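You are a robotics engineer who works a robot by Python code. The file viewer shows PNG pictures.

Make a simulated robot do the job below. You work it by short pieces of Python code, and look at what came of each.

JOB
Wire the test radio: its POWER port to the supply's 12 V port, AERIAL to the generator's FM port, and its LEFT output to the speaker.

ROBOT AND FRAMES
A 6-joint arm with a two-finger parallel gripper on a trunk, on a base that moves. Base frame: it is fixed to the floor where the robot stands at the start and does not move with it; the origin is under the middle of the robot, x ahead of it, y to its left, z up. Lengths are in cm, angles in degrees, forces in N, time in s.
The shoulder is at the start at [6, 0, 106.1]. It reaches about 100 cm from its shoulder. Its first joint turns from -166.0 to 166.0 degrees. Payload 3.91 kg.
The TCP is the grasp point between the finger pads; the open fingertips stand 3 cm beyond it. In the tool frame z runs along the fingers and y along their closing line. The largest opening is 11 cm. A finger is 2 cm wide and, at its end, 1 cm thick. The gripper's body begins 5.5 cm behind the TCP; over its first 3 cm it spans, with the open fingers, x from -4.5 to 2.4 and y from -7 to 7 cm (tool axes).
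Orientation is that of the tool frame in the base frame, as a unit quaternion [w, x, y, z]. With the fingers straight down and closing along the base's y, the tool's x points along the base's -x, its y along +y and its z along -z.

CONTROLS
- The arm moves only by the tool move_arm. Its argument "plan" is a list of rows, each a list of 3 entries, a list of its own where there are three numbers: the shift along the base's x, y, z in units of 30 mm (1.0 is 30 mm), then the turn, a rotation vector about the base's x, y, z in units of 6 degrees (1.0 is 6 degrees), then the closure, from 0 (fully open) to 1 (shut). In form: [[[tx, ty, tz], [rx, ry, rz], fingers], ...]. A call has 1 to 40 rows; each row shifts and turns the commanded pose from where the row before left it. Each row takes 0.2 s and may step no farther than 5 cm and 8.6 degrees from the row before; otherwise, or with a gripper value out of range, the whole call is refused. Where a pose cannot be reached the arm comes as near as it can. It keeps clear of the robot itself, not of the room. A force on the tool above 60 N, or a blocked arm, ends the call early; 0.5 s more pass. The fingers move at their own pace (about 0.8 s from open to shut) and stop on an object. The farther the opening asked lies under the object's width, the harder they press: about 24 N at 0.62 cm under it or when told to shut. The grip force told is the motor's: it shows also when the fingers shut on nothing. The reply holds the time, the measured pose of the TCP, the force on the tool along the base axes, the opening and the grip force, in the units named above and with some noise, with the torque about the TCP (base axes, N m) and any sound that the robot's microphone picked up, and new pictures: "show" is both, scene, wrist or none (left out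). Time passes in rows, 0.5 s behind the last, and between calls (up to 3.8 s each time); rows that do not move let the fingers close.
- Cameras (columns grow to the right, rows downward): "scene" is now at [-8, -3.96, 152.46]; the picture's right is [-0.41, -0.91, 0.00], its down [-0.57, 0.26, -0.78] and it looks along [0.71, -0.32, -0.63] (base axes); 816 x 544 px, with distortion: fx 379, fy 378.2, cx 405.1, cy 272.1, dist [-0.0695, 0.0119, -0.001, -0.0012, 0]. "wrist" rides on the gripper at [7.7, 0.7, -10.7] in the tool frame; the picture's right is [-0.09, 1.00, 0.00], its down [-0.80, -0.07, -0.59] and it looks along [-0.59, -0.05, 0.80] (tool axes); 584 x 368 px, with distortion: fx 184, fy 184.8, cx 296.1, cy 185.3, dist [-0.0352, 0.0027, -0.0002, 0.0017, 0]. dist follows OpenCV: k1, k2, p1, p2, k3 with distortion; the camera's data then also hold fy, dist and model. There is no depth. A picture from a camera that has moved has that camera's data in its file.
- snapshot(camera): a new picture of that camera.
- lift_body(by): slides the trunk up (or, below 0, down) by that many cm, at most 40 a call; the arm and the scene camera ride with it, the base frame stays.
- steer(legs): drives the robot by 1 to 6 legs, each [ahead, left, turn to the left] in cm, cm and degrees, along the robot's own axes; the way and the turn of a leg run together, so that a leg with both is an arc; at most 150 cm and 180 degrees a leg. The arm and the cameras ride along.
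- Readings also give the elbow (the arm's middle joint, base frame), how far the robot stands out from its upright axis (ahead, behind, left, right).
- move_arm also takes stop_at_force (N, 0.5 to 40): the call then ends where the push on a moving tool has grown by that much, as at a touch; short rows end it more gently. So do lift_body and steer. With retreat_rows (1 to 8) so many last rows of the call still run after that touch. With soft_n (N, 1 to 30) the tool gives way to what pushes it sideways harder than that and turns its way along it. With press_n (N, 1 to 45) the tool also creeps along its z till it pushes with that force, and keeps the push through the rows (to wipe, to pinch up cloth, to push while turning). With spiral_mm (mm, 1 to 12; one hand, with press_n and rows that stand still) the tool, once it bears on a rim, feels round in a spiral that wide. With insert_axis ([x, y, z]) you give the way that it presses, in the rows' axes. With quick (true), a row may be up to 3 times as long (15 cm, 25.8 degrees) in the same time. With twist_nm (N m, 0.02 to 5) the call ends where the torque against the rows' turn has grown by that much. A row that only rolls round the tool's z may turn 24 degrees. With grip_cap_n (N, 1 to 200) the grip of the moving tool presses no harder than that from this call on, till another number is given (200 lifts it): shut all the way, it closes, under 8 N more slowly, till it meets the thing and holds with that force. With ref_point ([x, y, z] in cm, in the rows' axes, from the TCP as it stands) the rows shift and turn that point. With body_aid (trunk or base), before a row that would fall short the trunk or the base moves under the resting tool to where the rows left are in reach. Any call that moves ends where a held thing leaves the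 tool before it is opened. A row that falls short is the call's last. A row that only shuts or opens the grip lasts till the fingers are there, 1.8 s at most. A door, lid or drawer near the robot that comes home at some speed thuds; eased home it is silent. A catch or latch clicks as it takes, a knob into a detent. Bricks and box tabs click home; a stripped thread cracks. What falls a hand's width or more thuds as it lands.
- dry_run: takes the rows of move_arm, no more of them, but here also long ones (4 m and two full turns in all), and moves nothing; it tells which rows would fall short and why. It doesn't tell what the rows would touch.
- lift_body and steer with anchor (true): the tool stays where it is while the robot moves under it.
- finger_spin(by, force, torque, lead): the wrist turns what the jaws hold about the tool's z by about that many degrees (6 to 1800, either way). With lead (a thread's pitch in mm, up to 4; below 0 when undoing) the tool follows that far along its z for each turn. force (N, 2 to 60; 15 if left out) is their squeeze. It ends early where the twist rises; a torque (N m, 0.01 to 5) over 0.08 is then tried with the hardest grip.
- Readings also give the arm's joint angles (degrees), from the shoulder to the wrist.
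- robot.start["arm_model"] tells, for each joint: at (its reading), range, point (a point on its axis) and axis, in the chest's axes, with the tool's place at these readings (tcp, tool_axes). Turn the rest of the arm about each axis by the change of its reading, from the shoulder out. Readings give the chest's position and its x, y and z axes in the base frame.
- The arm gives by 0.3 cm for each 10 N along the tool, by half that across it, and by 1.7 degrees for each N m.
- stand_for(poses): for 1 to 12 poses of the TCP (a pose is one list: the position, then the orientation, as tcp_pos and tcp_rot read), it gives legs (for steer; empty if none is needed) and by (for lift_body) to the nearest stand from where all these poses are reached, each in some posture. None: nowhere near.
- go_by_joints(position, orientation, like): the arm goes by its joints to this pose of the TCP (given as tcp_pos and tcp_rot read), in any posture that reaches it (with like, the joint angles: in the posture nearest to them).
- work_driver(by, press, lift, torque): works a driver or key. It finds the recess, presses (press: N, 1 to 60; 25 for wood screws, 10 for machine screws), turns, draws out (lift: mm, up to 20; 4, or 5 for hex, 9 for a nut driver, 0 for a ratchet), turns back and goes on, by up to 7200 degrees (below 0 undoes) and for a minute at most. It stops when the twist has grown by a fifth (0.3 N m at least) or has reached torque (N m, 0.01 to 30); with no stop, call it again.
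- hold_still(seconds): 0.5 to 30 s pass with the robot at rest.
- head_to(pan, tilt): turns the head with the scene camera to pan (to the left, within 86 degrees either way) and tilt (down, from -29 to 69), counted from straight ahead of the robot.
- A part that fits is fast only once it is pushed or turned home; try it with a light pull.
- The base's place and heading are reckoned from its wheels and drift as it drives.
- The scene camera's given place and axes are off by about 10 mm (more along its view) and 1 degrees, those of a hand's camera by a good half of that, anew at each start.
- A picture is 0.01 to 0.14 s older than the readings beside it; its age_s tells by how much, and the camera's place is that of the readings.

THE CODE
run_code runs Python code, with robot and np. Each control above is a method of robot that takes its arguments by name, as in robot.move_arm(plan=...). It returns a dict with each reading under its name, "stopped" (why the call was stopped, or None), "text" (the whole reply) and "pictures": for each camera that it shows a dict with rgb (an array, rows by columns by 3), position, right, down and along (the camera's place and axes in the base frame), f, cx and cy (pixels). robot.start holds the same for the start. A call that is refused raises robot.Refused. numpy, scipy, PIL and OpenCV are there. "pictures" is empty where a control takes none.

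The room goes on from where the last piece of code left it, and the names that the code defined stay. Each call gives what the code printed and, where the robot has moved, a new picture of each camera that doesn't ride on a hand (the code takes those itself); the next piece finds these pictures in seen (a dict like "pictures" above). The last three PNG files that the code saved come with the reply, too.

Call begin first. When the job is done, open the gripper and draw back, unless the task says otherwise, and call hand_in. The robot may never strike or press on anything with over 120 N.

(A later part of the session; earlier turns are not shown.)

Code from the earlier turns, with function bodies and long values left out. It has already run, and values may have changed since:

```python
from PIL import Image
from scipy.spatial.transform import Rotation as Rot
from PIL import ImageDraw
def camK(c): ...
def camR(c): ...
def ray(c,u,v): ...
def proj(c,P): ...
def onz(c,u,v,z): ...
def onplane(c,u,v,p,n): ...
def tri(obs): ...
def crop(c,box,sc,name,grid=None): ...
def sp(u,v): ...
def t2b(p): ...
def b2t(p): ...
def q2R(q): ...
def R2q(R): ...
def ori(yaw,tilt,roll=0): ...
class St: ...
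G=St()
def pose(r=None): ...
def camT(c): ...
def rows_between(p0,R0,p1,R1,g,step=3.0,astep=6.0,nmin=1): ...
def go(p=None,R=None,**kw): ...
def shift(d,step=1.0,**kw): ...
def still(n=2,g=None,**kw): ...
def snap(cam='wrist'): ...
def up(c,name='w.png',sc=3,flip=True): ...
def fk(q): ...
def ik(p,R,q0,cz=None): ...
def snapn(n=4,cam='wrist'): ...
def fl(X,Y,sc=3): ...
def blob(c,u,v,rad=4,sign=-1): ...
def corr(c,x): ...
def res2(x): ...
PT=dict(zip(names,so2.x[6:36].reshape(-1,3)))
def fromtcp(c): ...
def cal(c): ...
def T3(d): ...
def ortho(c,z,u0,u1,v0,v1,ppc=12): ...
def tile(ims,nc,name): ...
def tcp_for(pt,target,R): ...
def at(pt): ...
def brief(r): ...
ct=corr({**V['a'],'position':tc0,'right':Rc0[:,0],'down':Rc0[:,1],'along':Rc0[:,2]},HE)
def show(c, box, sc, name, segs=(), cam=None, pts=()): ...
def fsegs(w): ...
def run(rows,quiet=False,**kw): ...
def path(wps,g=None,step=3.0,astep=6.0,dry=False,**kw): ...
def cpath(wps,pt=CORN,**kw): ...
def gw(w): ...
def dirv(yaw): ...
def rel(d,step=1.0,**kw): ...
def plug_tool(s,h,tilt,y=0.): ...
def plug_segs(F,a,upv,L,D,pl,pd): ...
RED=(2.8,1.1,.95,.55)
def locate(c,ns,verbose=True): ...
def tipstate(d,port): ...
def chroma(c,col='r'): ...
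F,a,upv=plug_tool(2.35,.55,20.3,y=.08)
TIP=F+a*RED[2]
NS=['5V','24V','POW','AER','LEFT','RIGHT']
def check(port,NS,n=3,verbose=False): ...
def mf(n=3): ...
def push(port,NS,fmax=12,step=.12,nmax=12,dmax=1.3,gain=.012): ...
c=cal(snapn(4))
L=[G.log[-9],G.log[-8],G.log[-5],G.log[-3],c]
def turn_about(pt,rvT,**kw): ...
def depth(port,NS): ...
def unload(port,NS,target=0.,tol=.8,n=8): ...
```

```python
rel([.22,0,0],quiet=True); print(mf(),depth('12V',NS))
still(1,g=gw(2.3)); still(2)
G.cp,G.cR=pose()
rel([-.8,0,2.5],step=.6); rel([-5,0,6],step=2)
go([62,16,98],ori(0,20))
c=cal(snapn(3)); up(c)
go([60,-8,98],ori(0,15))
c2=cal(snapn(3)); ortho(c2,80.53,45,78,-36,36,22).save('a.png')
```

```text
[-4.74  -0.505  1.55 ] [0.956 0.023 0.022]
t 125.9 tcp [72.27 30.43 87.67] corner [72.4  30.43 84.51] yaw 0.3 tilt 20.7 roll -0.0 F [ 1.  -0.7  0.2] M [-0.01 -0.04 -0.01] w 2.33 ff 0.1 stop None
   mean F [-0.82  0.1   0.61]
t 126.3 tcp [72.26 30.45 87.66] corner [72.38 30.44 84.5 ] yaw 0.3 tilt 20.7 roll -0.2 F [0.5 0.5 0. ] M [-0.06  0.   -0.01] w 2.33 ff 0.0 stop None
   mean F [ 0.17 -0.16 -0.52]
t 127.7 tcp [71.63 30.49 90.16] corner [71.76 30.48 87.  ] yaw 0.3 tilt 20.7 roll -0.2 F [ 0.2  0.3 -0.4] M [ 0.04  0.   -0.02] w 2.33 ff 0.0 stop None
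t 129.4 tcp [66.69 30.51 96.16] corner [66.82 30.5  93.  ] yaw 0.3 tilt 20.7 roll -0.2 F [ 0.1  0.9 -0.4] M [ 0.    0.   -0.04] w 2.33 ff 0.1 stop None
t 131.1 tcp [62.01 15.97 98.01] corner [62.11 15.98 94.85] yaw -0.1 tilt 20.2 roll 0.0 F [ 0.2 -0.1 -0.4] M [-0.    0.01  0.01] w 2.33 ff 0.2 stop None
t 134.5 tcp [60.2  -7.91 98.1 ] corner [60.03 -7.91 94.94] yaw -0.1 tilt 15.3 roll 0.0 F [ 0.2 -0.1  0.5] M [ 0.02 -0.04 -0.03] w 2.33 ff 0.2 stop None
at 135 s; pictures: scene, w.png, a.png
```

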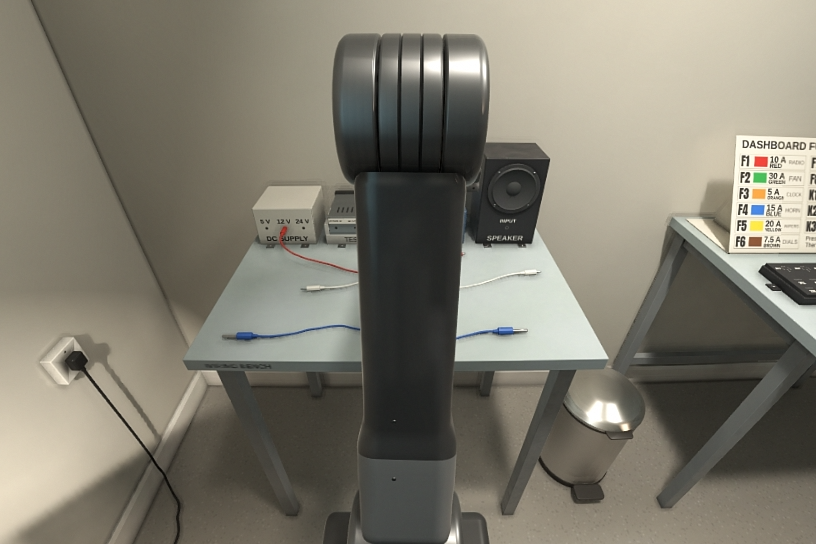

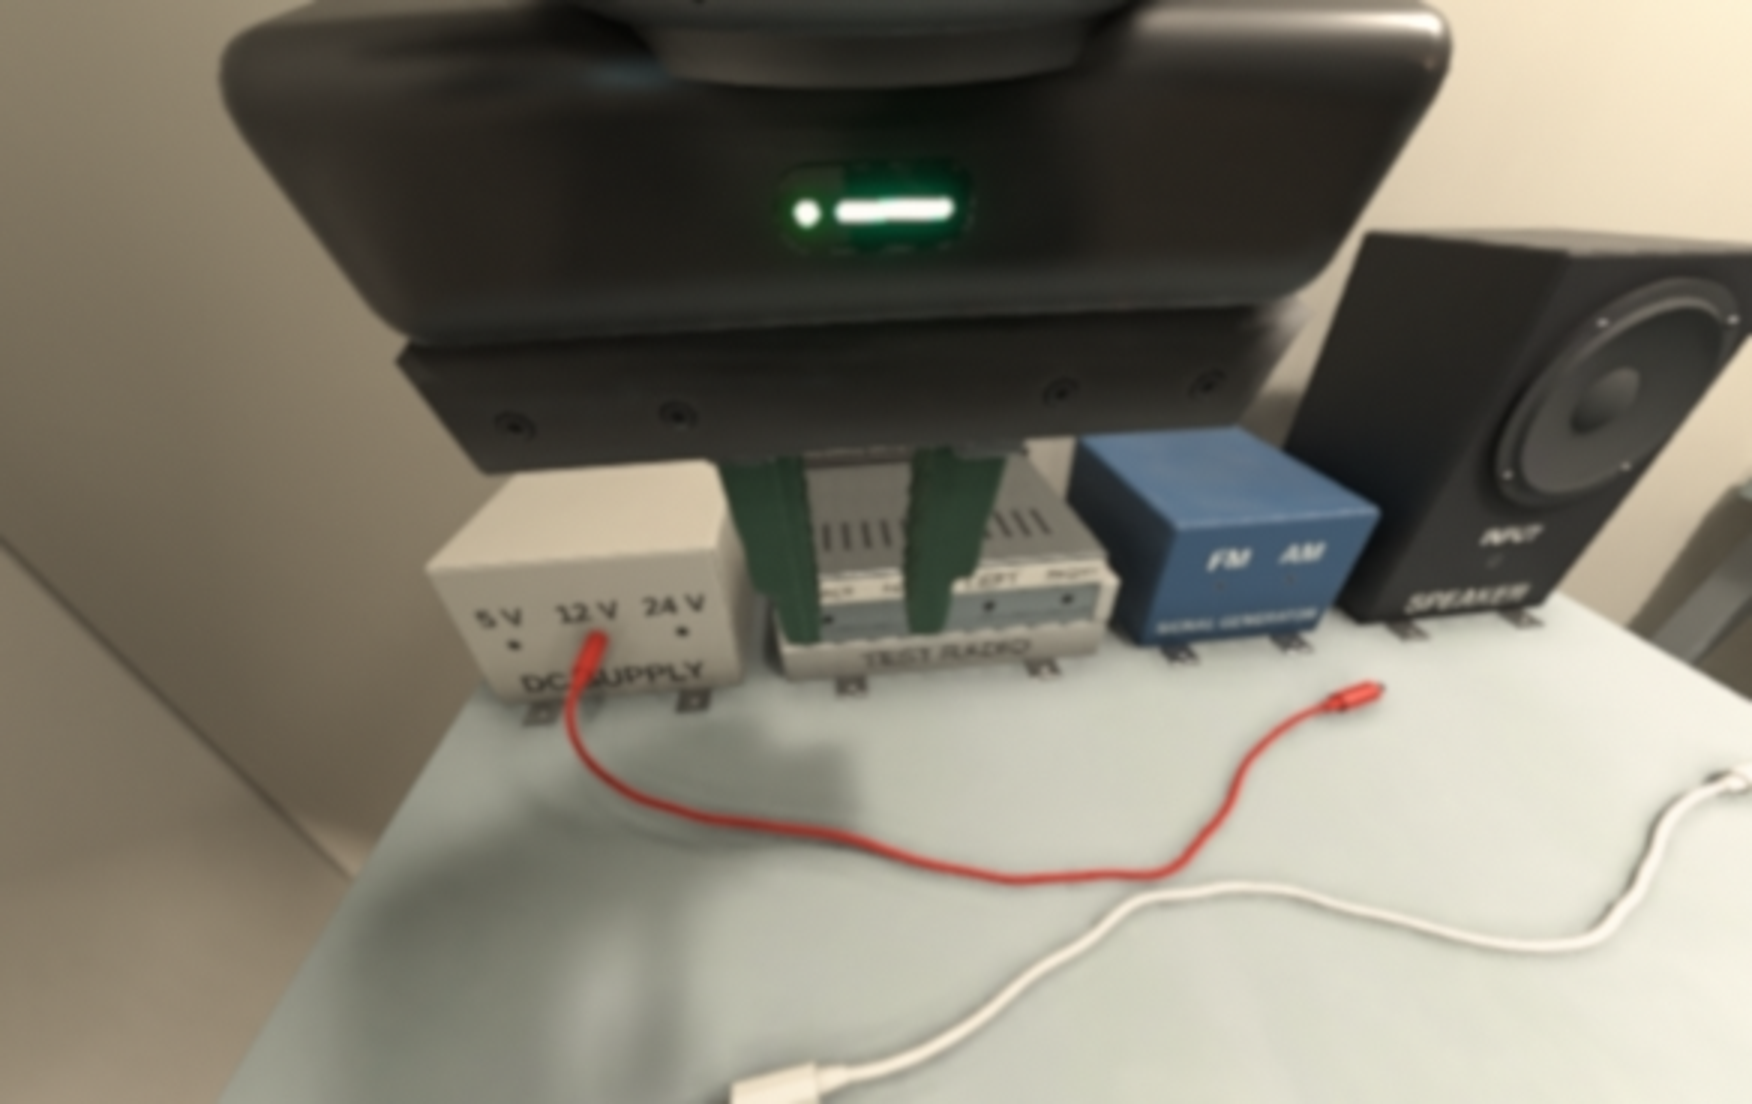

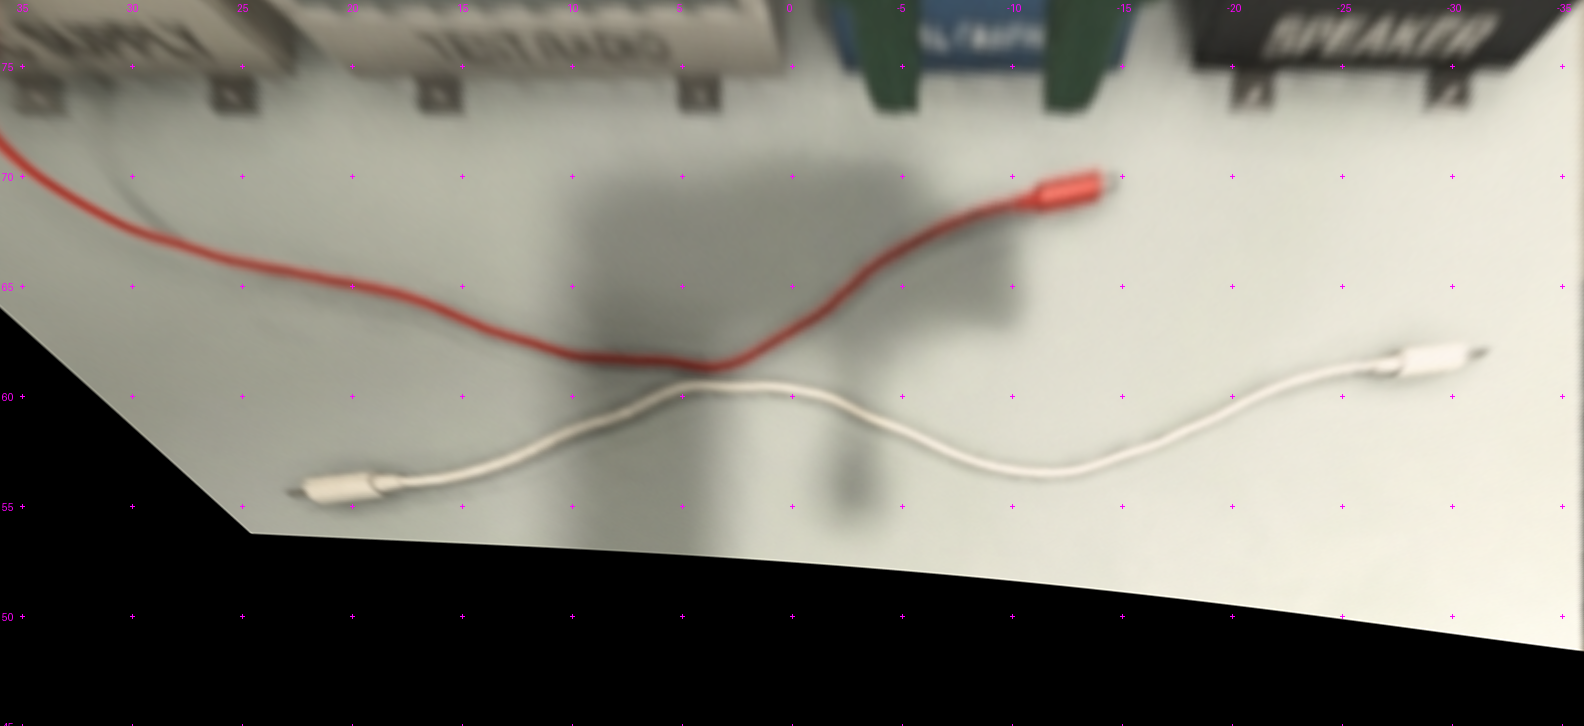

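```python
R=ori(0,24)
cpath([([67,-12.2,86],R),([70.9,-12.2,83],R)],step=2,g=1.0)
cpath([([70.9,-12.2,80.25],R)],step=.5,stop_at_force=4)
cpath([([65.3,-12.2,80.25],R)],step=.4,stop_at_force=5)
cpath([([66.2,-12.2,80.6],R),([66.2,-12.2,88],R)],step=1.5)
c=cal(snapn(3)); ortho(c,80.55,56,74,-22,8,50).save('a.png')
```

```text
t 137.4 tcp [ 70.57 -12.18  86.25] corner [ 70.87 -12.17  83.1 ] yaw -0.3 tilt 23.9 roll 0.3 F [-0.2  0.4  0.2] M [-0.02  0.04 -0.01] w 0.0 ff 16.9 stop None
t 138.9 tcp [ 70.61 -12.08  83.51] corner [ 70.94 -12.09  80.36] yaw -0.2 tilt 24.3 roll -0.2 F [-0.7 -0.  -0.4] M [0.02 0.   0.02] w 0.0 ff 16.3 stop None
t 142.3 tcp [ 64.96 -12.22  83.47] corner [ 65.29 -12.23  80.32] yaw -0.0 tilt 24.4 roll -0.2 F [-0.   0.2  0.4] M [0.01 0.   0.  ] w 0.0 ff 16.6 stop None
t 144.0 tcp [ 65.99 -12.19  91.23] corner [ 66.32 -12.2   88.08] yaw -0.0 tilt 24.4 roll -0.2 F [-0.8  0.6 -0.4] M [ 0.   -0.02 -0.04] w 0.0 ff 16.9 stop None
at 145 s; pictures: scene, a.png
```

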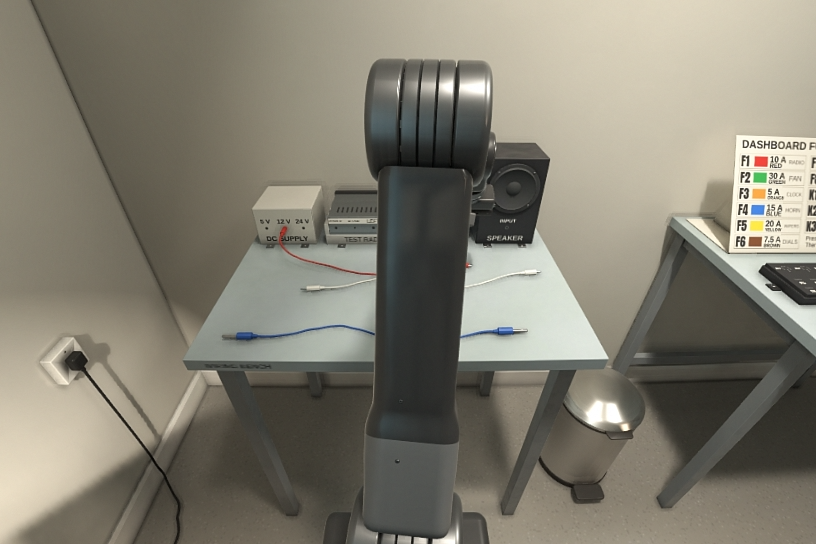

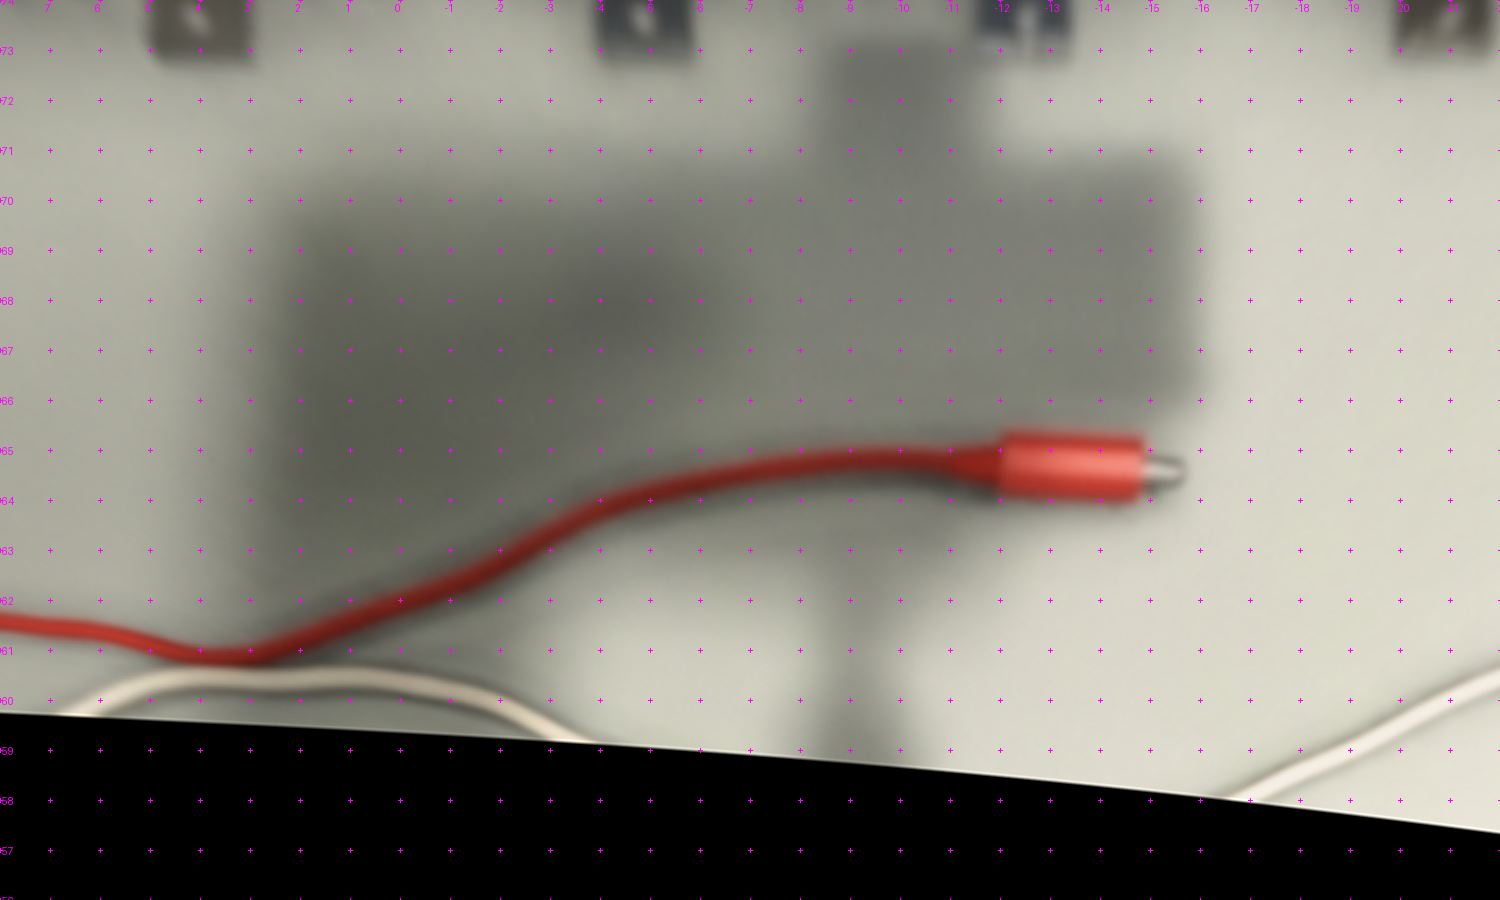

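```python
def hover(front,yaw,s,tilt=20,w=2.6,via=None,zc=80.55):
    R=ori(yaw,tilt); tgt=np.array([front[0],front[1],80.])-s*dirv(yaw); G.tgt=tgt; G.R=R
    if via is not None: cpath([(via,G.cR),(via,R)],g=gw(w))
    cpath([(tgt+[0,0,8],R)],step=2,g=gw(w))
    cpath([(tgt+[0,0,3],R)],step=1,stop_at_force=5)
    print(G.last['joint angles'])
    c=cal(snapn(3)); a_=show(c,(230,90,370,230),6,None)
    u,v=int(round(tgt[0])),int(round(tgt[1]))
    im=ortho(c,zc,u-6,u+6,v-6,v+6,70); d=ImageDraw.Draw(im)
    f=lambda p:((v+6-p[1])*70,(u+6-p[0])*70)
    d.line([f(tgt),f(tgt+s*dirv(yaw))],fill=(255,255,0))
    tile([a_,im],2,'a.png'); return c
hover([64.62,-14.85],-92,2.3,via=[60,-10,91]);
```

```text
t 148.7 tcp [60.05 -9.77 94.1 ] corner [60.05 -9.87 90.94] yaw -92.1 tilt 20.3 roll 0.1 F [-0.   0.1  0.5] M [0.02 0.01 0.02] w 2.61 ff 0.2 stop None
t 149.9 tcp [ 64.65 -12.16  91.15] corner [ 64.64 -12.27  87.99] yaw -92.0 tilt 20.3 roll -0.0 F [-0.1  0.   0.3] M [-0.05  0.04  0.03] w 2.61 ff 0.0 stop None
t 152.2 tcp [ 64.8  -12.44  86.07] corner [ 64.79 -12.52  82.91] yaw -91.9 tilt 20.0 roll -0.1 F [-0.2  0.8  0.7] M [-0.   -0.04 -0.02] w 2.61 ff 0.0 stop None
[-0.9, 42.6, 0.0, 65.4, -20.7, 74.0, 98.7]
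at 153 s; pictures: scene, a.png
```

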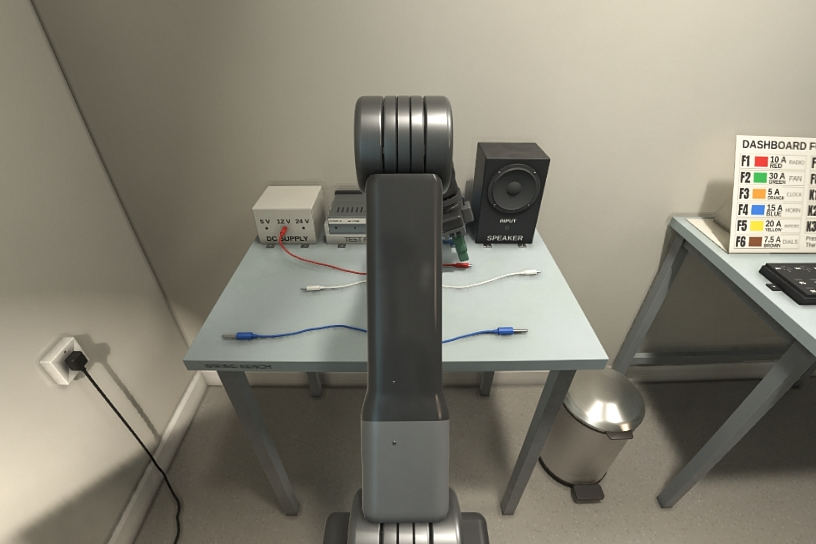

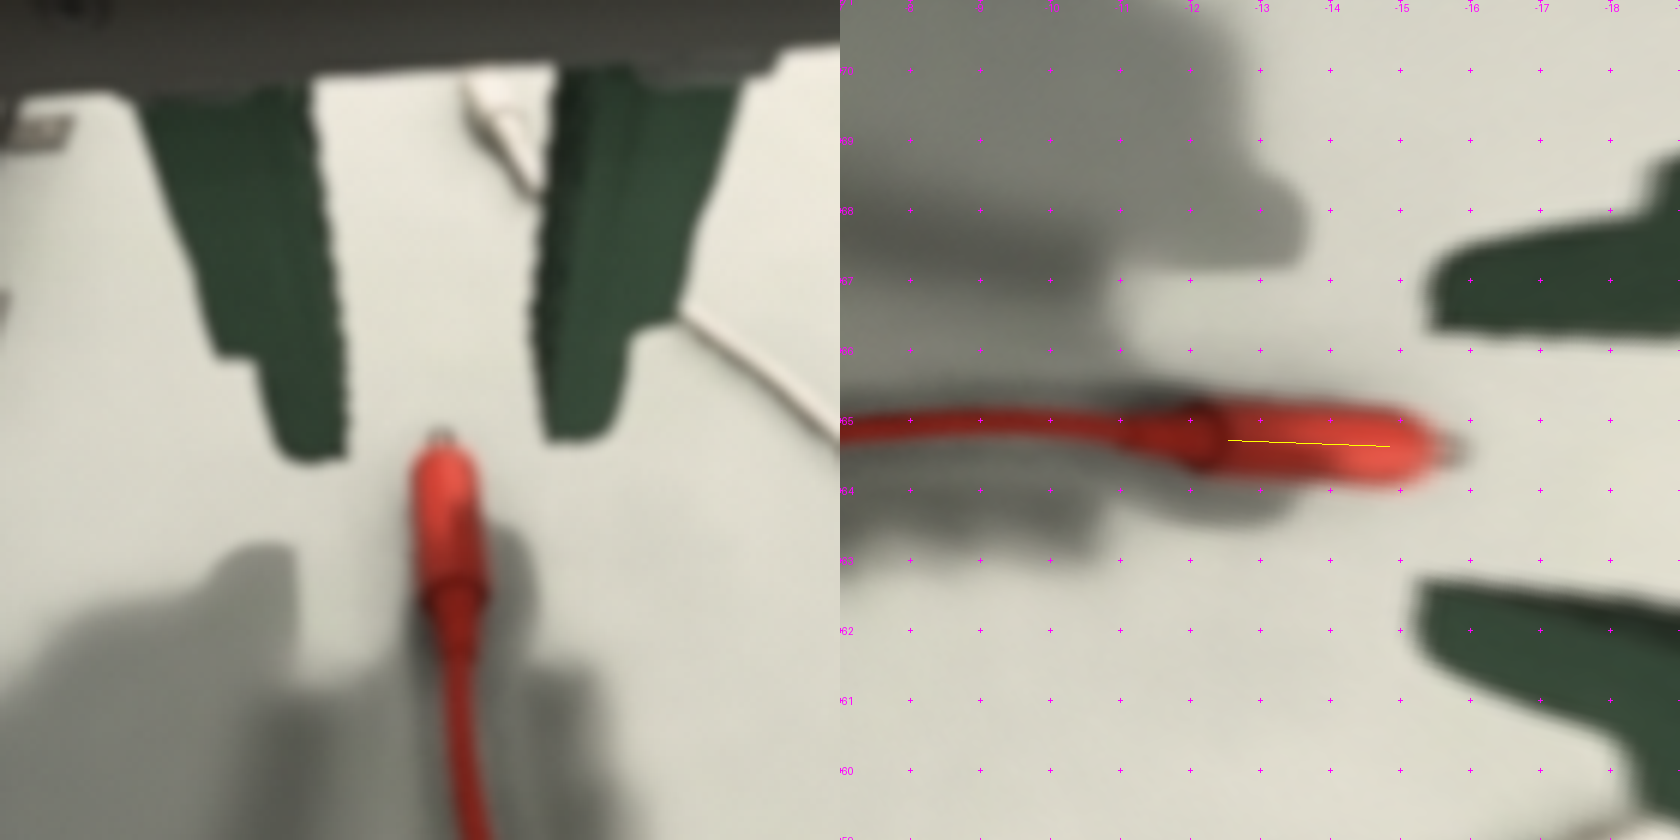

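```python
def grasp(model,s,h,tilt=20,col='r',box=(280,132,316,195)):
    global F,a,upv,TIP
    cpath([(G.tgt+[0,0,.7],G.R)],step=.5,stop_at_force=4)
    rel([0,0,-1.3],step=.08,stop_at_force=2.5)
    rel([0,0,.06])
    c0=cal(snapn(3))
    still(1,g=1.0,quiet=True); still(3)
    c1=cal(snapn(3))
    p,R=pose(); t_=np.degrees(np.arccos(-R[2,2])); G.tilt=t_
    rel([0,0,4],step=.7)
    c2=cal(snapn(4)); G.gp=[c0,c1,c2]
    F,a,upv=plug_tool(s,h,t_,y=.06); TIP=F+a*model[2]
    tile([show(x,box,14,None,plug_segs(F,a,upv,*model),ct) for x in G.gp],3,'a.png')
RED=(2.7,1.1,.95,.55)
grasp(RED,2.35,.55)
```

```text
t 154.1 tcp [ 64.73 -12.45  83.69] corner [ 64.72 -12.53  80.53] yaw -91.9 tilt 20.0 roll -0.1 F [ 1.1  0.1 -0.5] M [ 0.02  0.02 -0.01] w 2.61 ff 0.0 stop None
t 157.0 tcp [ 64.77 -12.51  83.31] corner [ 64.76 -12.59  80.15] yaw -91.9 tilt 19.9 roll -0.1 F [ 0.4 -0.   0.1] M [ 0.02 -0.02  0.01] w 2.61 ff 0.0 stop stopped in row 12: the force on the tool changed by as much as was asked; the commanded pose now lies on the row's line, as far along as the tool got
   >> stopped in row 12: the force on the tool changed by as much as was asked; the commanded pose now lies on the row's line, as far along as the tool got
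t 157.2 tcp [ 64.77 -12.51  83.32] corner [ 64.76 -12.59  80.16] yaw -91.9 tilt 19.9 roll -0.1 F [ 0.1  0.7 -0.7] M [-0.02  0.01 -0.05] w 2.61 ff 0.0 stop None
t 159.2 tcp [ 64.75 -12.52  83.35] corner [ 64.74 -12.6   80.19] yaw -91.9 tilt 20.0 roll -0.1 F [-0.5  0.4  0.3] M [ 0.    0.   -0.02] w 1.07 ff 24.0 stop None
   mean F [-0.06  0.38 -0.34]
t 161.4 tcp [ 64.69 -12.33  87.37] corner [ 64.68 -12.41  84.21] yaw -91.9 tilt 19.8 roll -0.2 F [-0.4  0.   0. ] M [ 0.02 -0.04  0.02] w 1.07 ff 23.7 stop None
at 162 s; pictures: scene, a.png
```

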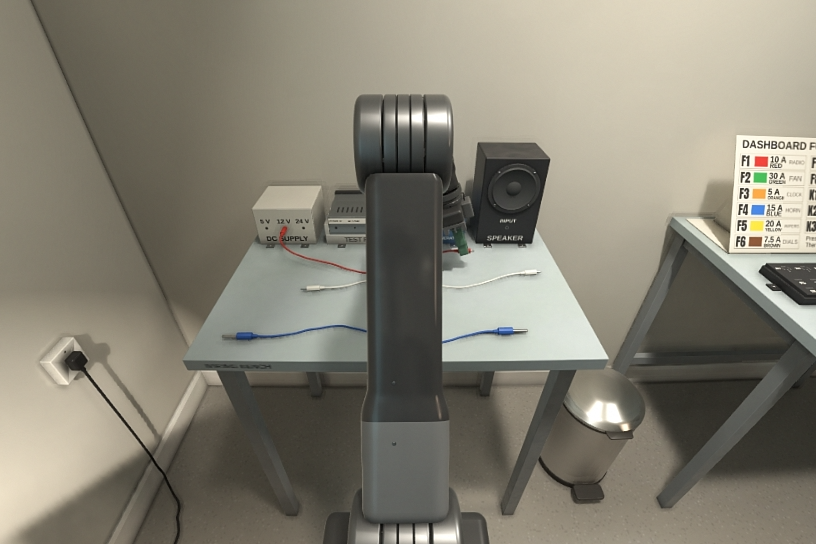

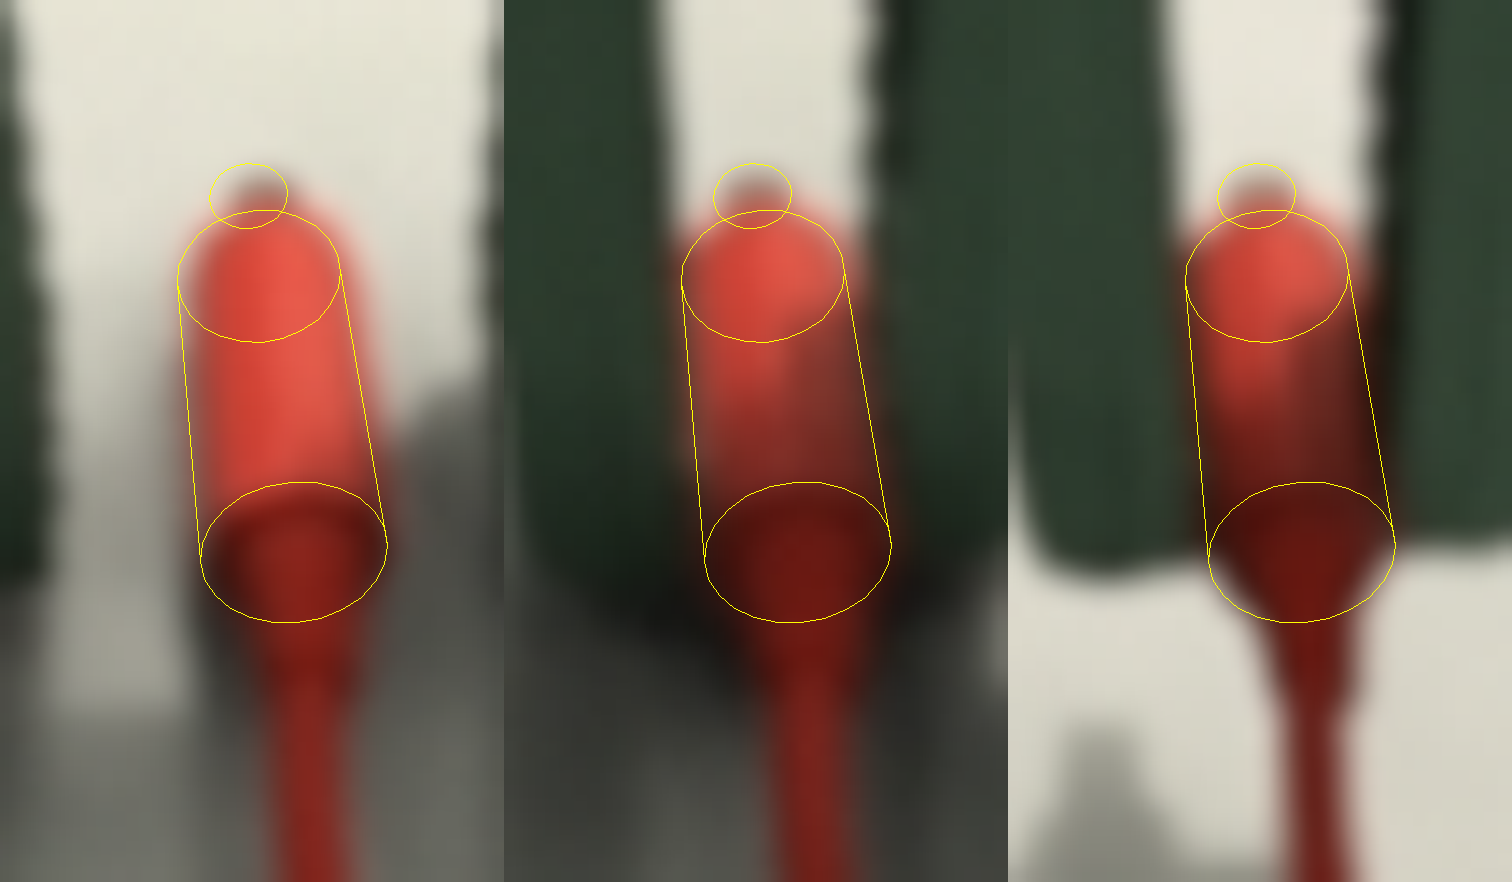

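```python
t_=G.tilt
cpath([([64,-4,84.3],ori(-60,t_)),([65,5,84.5],ori(-25,t_))],step=1.5,astep=5)
c=cal(snapn(1)); a_=Image.fromarray(c['rgb']).rotate(180).resize((876,552))
R=ori(0,t_)
go(tcp_for(TIP,PT['POW']+[-4,0,0],R),R,step=1.5,astep=5)
c=cal(snapn(4)); up(c)
NS=['5V','24V','AER','LEFT','RIGHT','FM']
```

```text
t 165.5 tcp [65.07  5.04 87.65] corner [65.14  5.   84.49] yaw -25.2 tilt 20.0 roll -0.0 F [-0.5  0.4  0.7] M [ 0.03 -0.01  0.  ] w 1.07 ff 23.8 stop None
t 168.4 tcp [67.31 17.5  87.53] corner [67.4  17.52 84.37] yaw -0.1 tilt 20.1 roll 0.2 F [ 0.6 -0.3  0.5] M [-0.01 -0.02  0.  ] w 1.07 ff 23.9 stop None
at 169 s; pictures: scene, w.png
```

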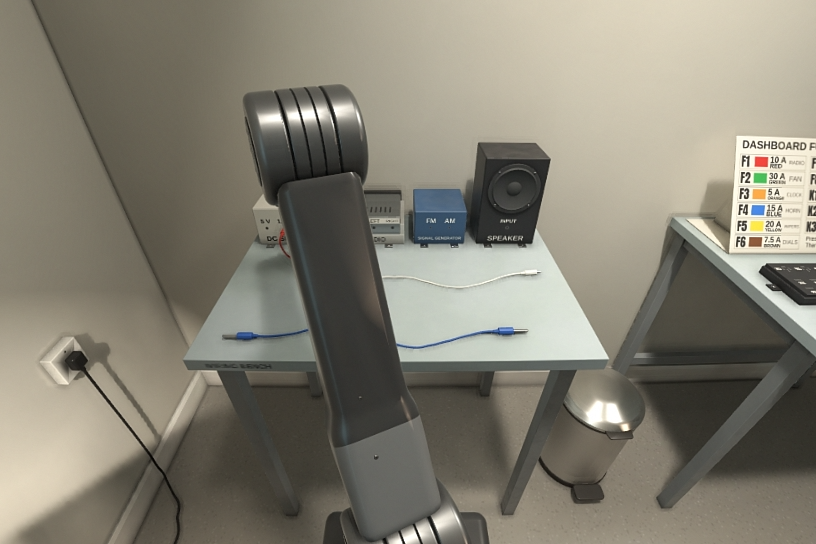

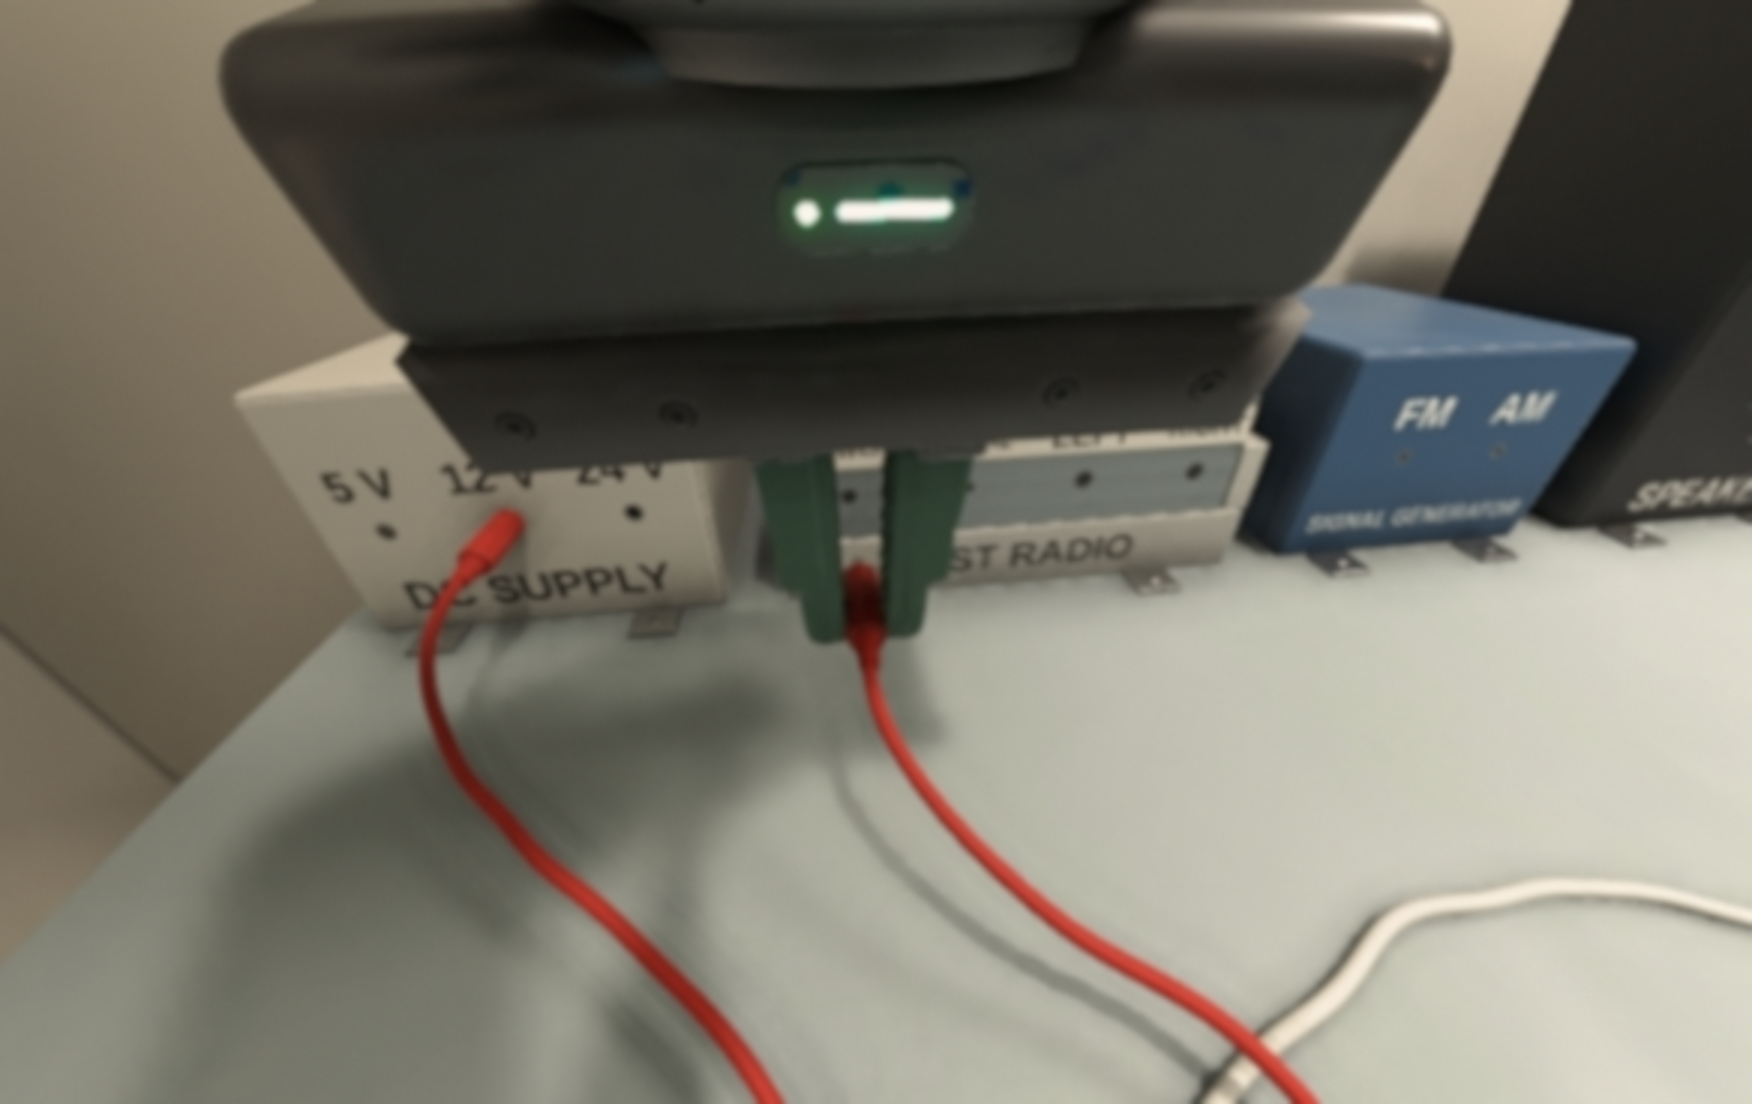

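```python
NS=['5V','24V','LEFT','RIGHT','FM']
def align(port,NS,gap=.5,model=None):
    e=check(port,NS,verbose=True)
    rel(np.array([-gap-.8,0,0])-e,step=.7,quiet=True); e=check(port,NS)
    rel(np.array([-gap,0,0])-e,step=.3,quiet=True); e=check(port,NS,verbose=True)
    for i in range(2):
        if np.hypot(*e[1:])<=.05: break
        rel([.05,-e[1],-e[2]],step=.3,quiet=True); e=check(port,NS)
    tile([show(G.d,(280,132,316,205),12,None,plug_segs(F,a,upv,*model),ct),show(G.d,(220,120,380,230),8,None,pts=[PT[n] for n in PT],cam=G.d)][::-1],1,'a.png')
    return e
e=align('POW',NS,model=RED)
rel([.45-e[0],0,0],step=.06,stop_at_force=4)
e=check('POW',NS); print(mf())
```

```text
fit [ 0.06  0.03 -0.02 -0.02  0.02  0.03] {'5V': [0.0, 0.0], '24V': [-0.0, -0.0], 'LEFT': [0.1, -0.0], 'RIGHT': [-0.0, 0.0], 'FM': [-0.0, -0.0]}
tip-port [-4.15 -0.01 -0.18] axis yaw -0.1 pitch 0.2
tip-port [-1.21  0.03  0.14] axis yaw -0.1 pitch 0.1
fit [-0.13  0.1   0.12 -0.06 -0.03  0.11] {'5V': [-0.0, 0.0], '24V': [-0.0, -0.0], 'LEFT': [-0.0, 0.0], 'RIGHT': [0.0, 0.0], 'FM': [0.0, -0.0]}
tip-port [-0.44  0.01 -0.17] axis yaw -0.1 pitch 0.2
tip-port [-0.36 -0.07  0.04] axis yaw -0.1 pitch 0.1
tip-port [-0.38 -0.01 -0.07] axis yaw -0.1 pitch 0.1
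t 177.7 tcp [71.7  17.5  87.58] corner [71.78 17.51 84.42] yaw -0.1 tilt 19.9 roll 0.2 F [-3.   0.3  0.1] M [0.04 0.07 0.03] w 1.06 ff 24.3 stop None
tip-port [0.29 0.01 0.01] axis yaw -0.1 pitch -0.2
[-3.349  0.881  0.26 ]
at 179 s; pictures: scene, a.png
```

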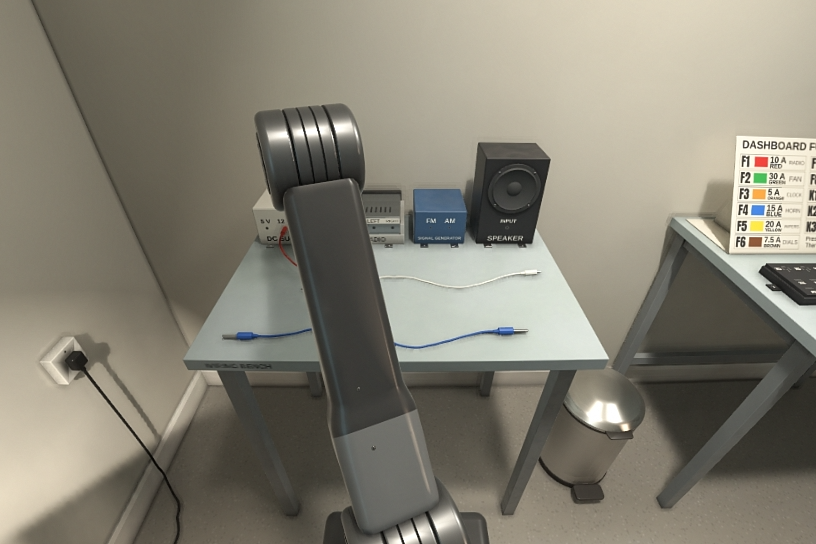

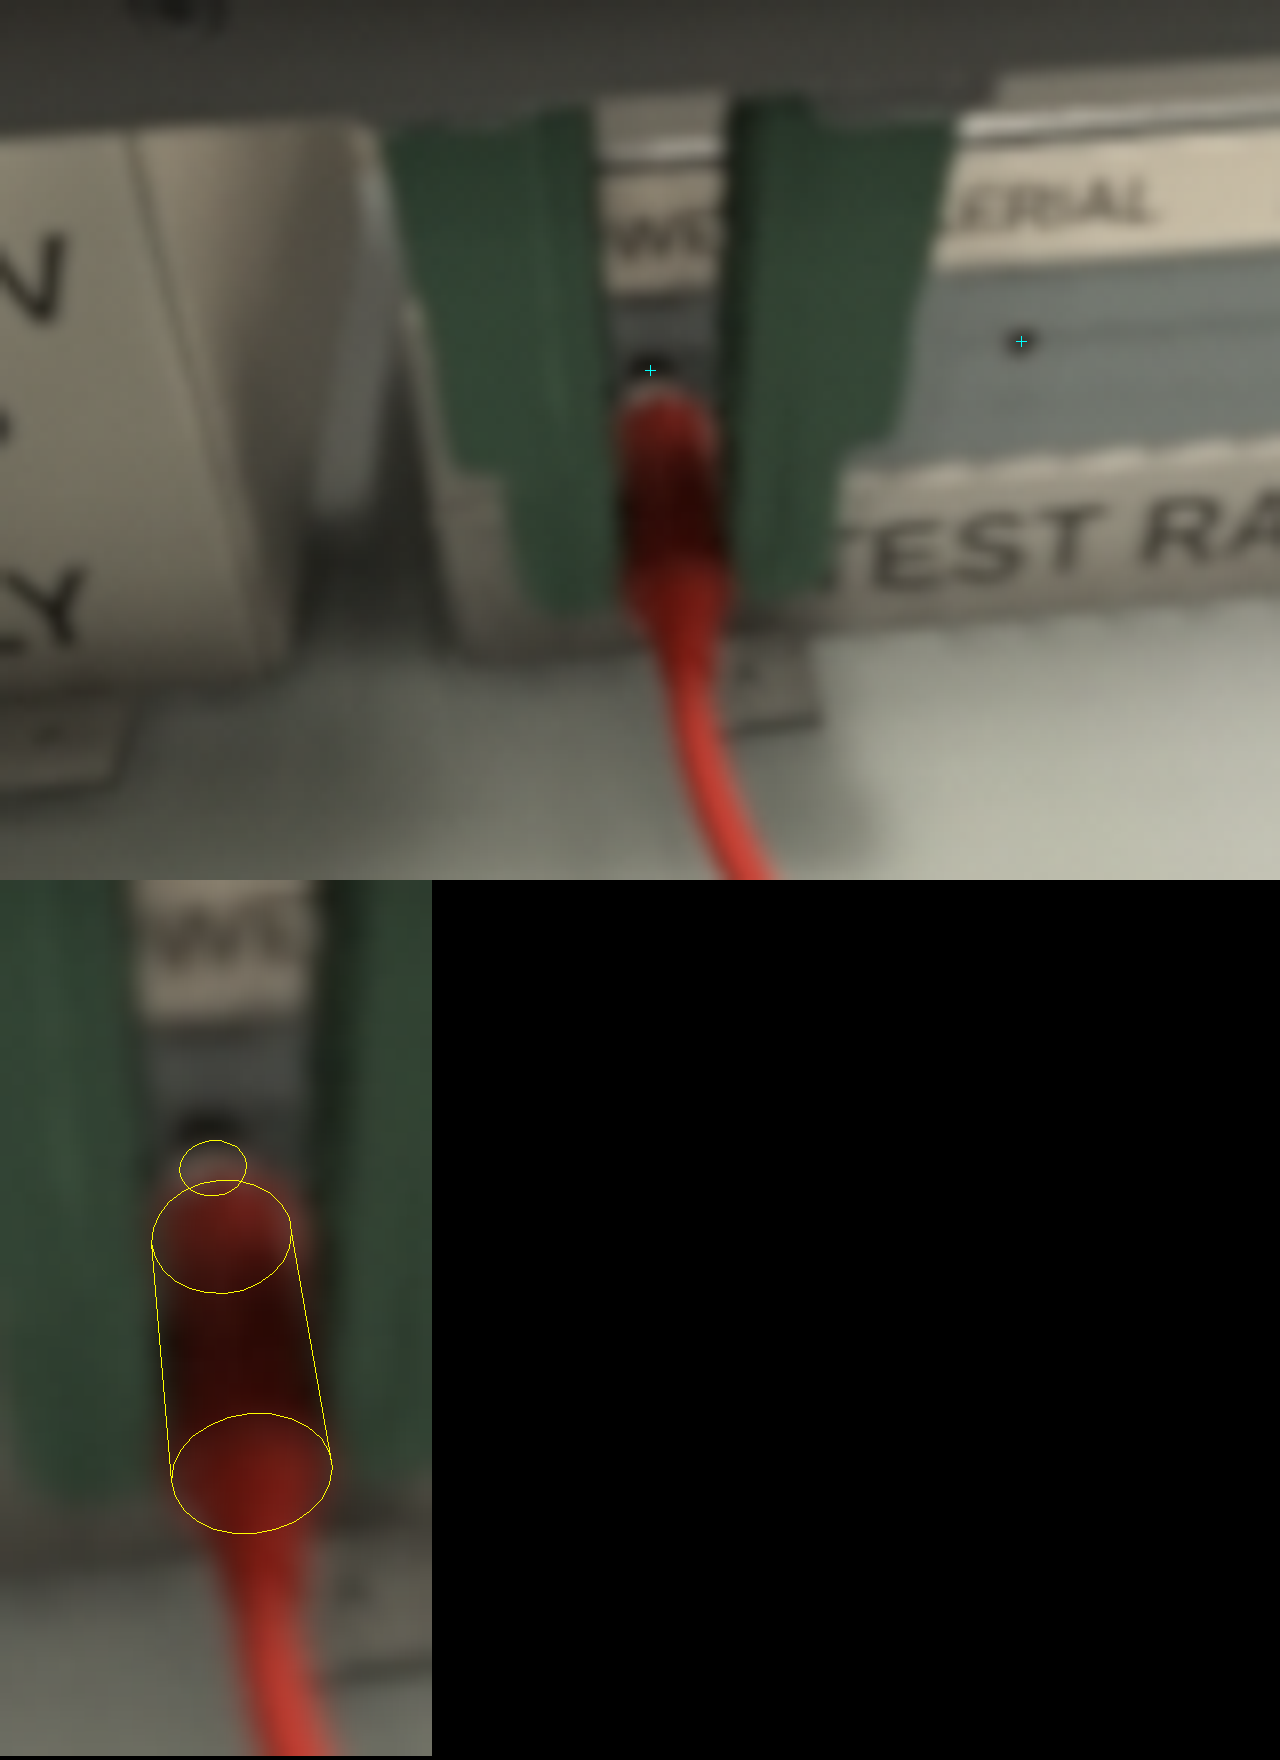

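```python
turn_about(TIP,[0,-.6,0],quiet=True)
e=push('POW',NS,fmax=16,step=.13,nmax=14)
brief(G.last)
```

```text
F [-3.5  1.  -0.2] tip [0.33 0.01 0.01] w 1.06
F [-4.6  0.4  0.8] tip [0.4 0.  0. ] w 1.06
F [-6.6  0.9  0.8] tip [0.46 0.01 0.01] w 1.06
F [-8.9  0.6  1.1] tip [0.54 0.   0.  ] w 1.06
F [-10.6   0.2   1. ] tip [ 0.57  0.01 -0.  ] w 1.06
F [-12.5  -0.3  -0.6] tip [ 0.63  0.01 -0.  ] w 1.06
   >> ['heard: snap']
F [-9.1 -0.1 -1.2] tip [ 0.92  0.   -0.01] w 1.06
F [-9.5 -0.  -1.3] tip [ 0.99  0.   -0.02] w 1.06
F [-13.8  -2.    0. ] tip [ 1.02 -0.01 -0.04] w 1.06
F [-16.6  -2.1  -1.6] tip [ 1.03 -0.   -0.04] w 1.06
t 190.4 tcp [72.46 17.48 87.73] corner [72.53 17.48 84.57] yaw -0.3 tilt 19.6 roll 0.0 F [-16.4  -1.9  -1.8] M [-0.05  0.41 -0.04] w 1.06 ff 24.1 stop None
   mean F [-16.62  -2.1   -1.61]
at 190 s; pictures: scene
```

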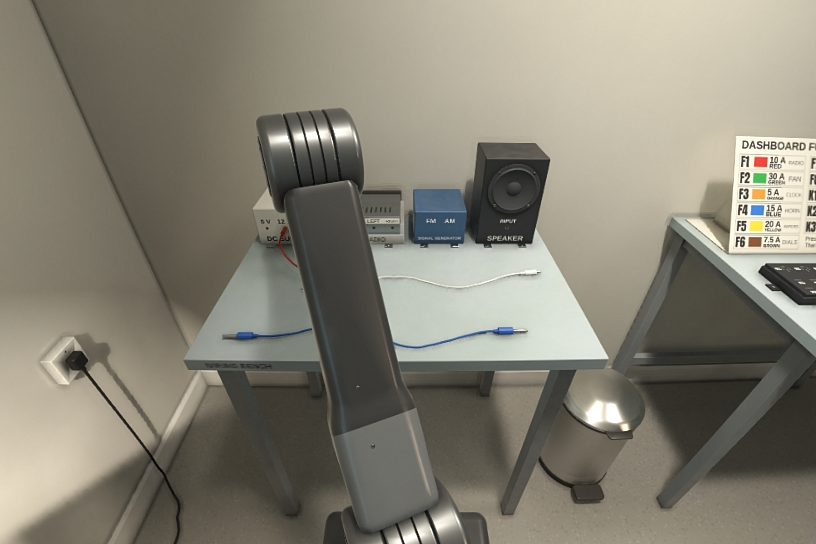

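```python
def release(port,NS,wopen):
    for i in range(10):
        f=mf(); e=depth(port,NS); print('F',f.round(1),'tip',e.round(2))
        if f[0]>1.5: break
        rel([np.clip((f[0]-2)*.02,-.3,-.06),*np.clip(f[1:]*.01,-.04,.04)],quiet=True)
    for i in range(5):
        rel([.12,0,0],quiet=True); f=mf(); print('F',f.round(1),'tip',depth(port,NS).round(2))
        if f[0]<-2: break
    still(1,g=gw(wopen),quiet=True); still(2)
    G.cp,G.cR=pose()
    rel([-.8,0,2.5],step=.6,stop_at_force=5); rel([-5,0,6],step=2)
release('POW',NS,2.3)
go([56,14,100],ori(0,8))
c=cal(snapn(3)); up(c); ortho(c,80.55,42,78,-20,40,26).save('a.png')
```

```text
F [-16.2  -2.   -1.6] tip [ 1.03 -0.   -0.04]
F [-11.4   0.2   0.4] tip [ 1.02  0.01 -0.03]
F [-4.   0.7  0.5] tip [ 1.03  0.01 -0.04]
F [-0.1  0.9  0.2] tip [ 1.02  0.   -0.04]
F [ 3.5  1.3 -0.5] tip [ 1.01  0.02 -0.03]
F [ 0.7  0.8 -2.2] tip [ 1.02  0.01 -0.04]
F [-2.9  1.3 -2.8] tip [ 1.02 -0.   -0.04]
t 198.9 tcp [72.45 17.54 87.65] corner [72.58 17.54 84.49] yaw 0.0 tilt 20.8 roll -0.1 F [ 0.1 -0.2 -0.2] M [-0.02  0.04  0.03] w 2.36 ff 0.0 stop None
   mean F [-0.1   0.29  0.19]
t 200.5 tcp [71.78 17.48 90.  ] corner [71.91 17.48 86.84] yaw -0.1 tilt 20.7 roll 0.0 F [ 0.4 -0.3  0. ] M [-0.01  0.    0.04] w 2.36 ff 0.1 stop None
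t 201.7 tcp [66.47 17.44 96.08] corner [66.6  17.44 92.92] yaw -0.1 tilt 20.7 roll 0.0 F [-0.4 -0.1 -0.7] M [0.   0.   0.01] w 2.36 ff 0.1 stop None
t 203.0 tcp [55.96 13.75 99.97] corner [55.39 13.76 96.86] yaw -0.0 tilt 8.0 roll 0.2 F [0.3 0.7 0.8] M [0.02 0.   0.  ] w 2.36 ff 0.2 stop None
at 204 s; pictures: scene, w.png, a.png
```

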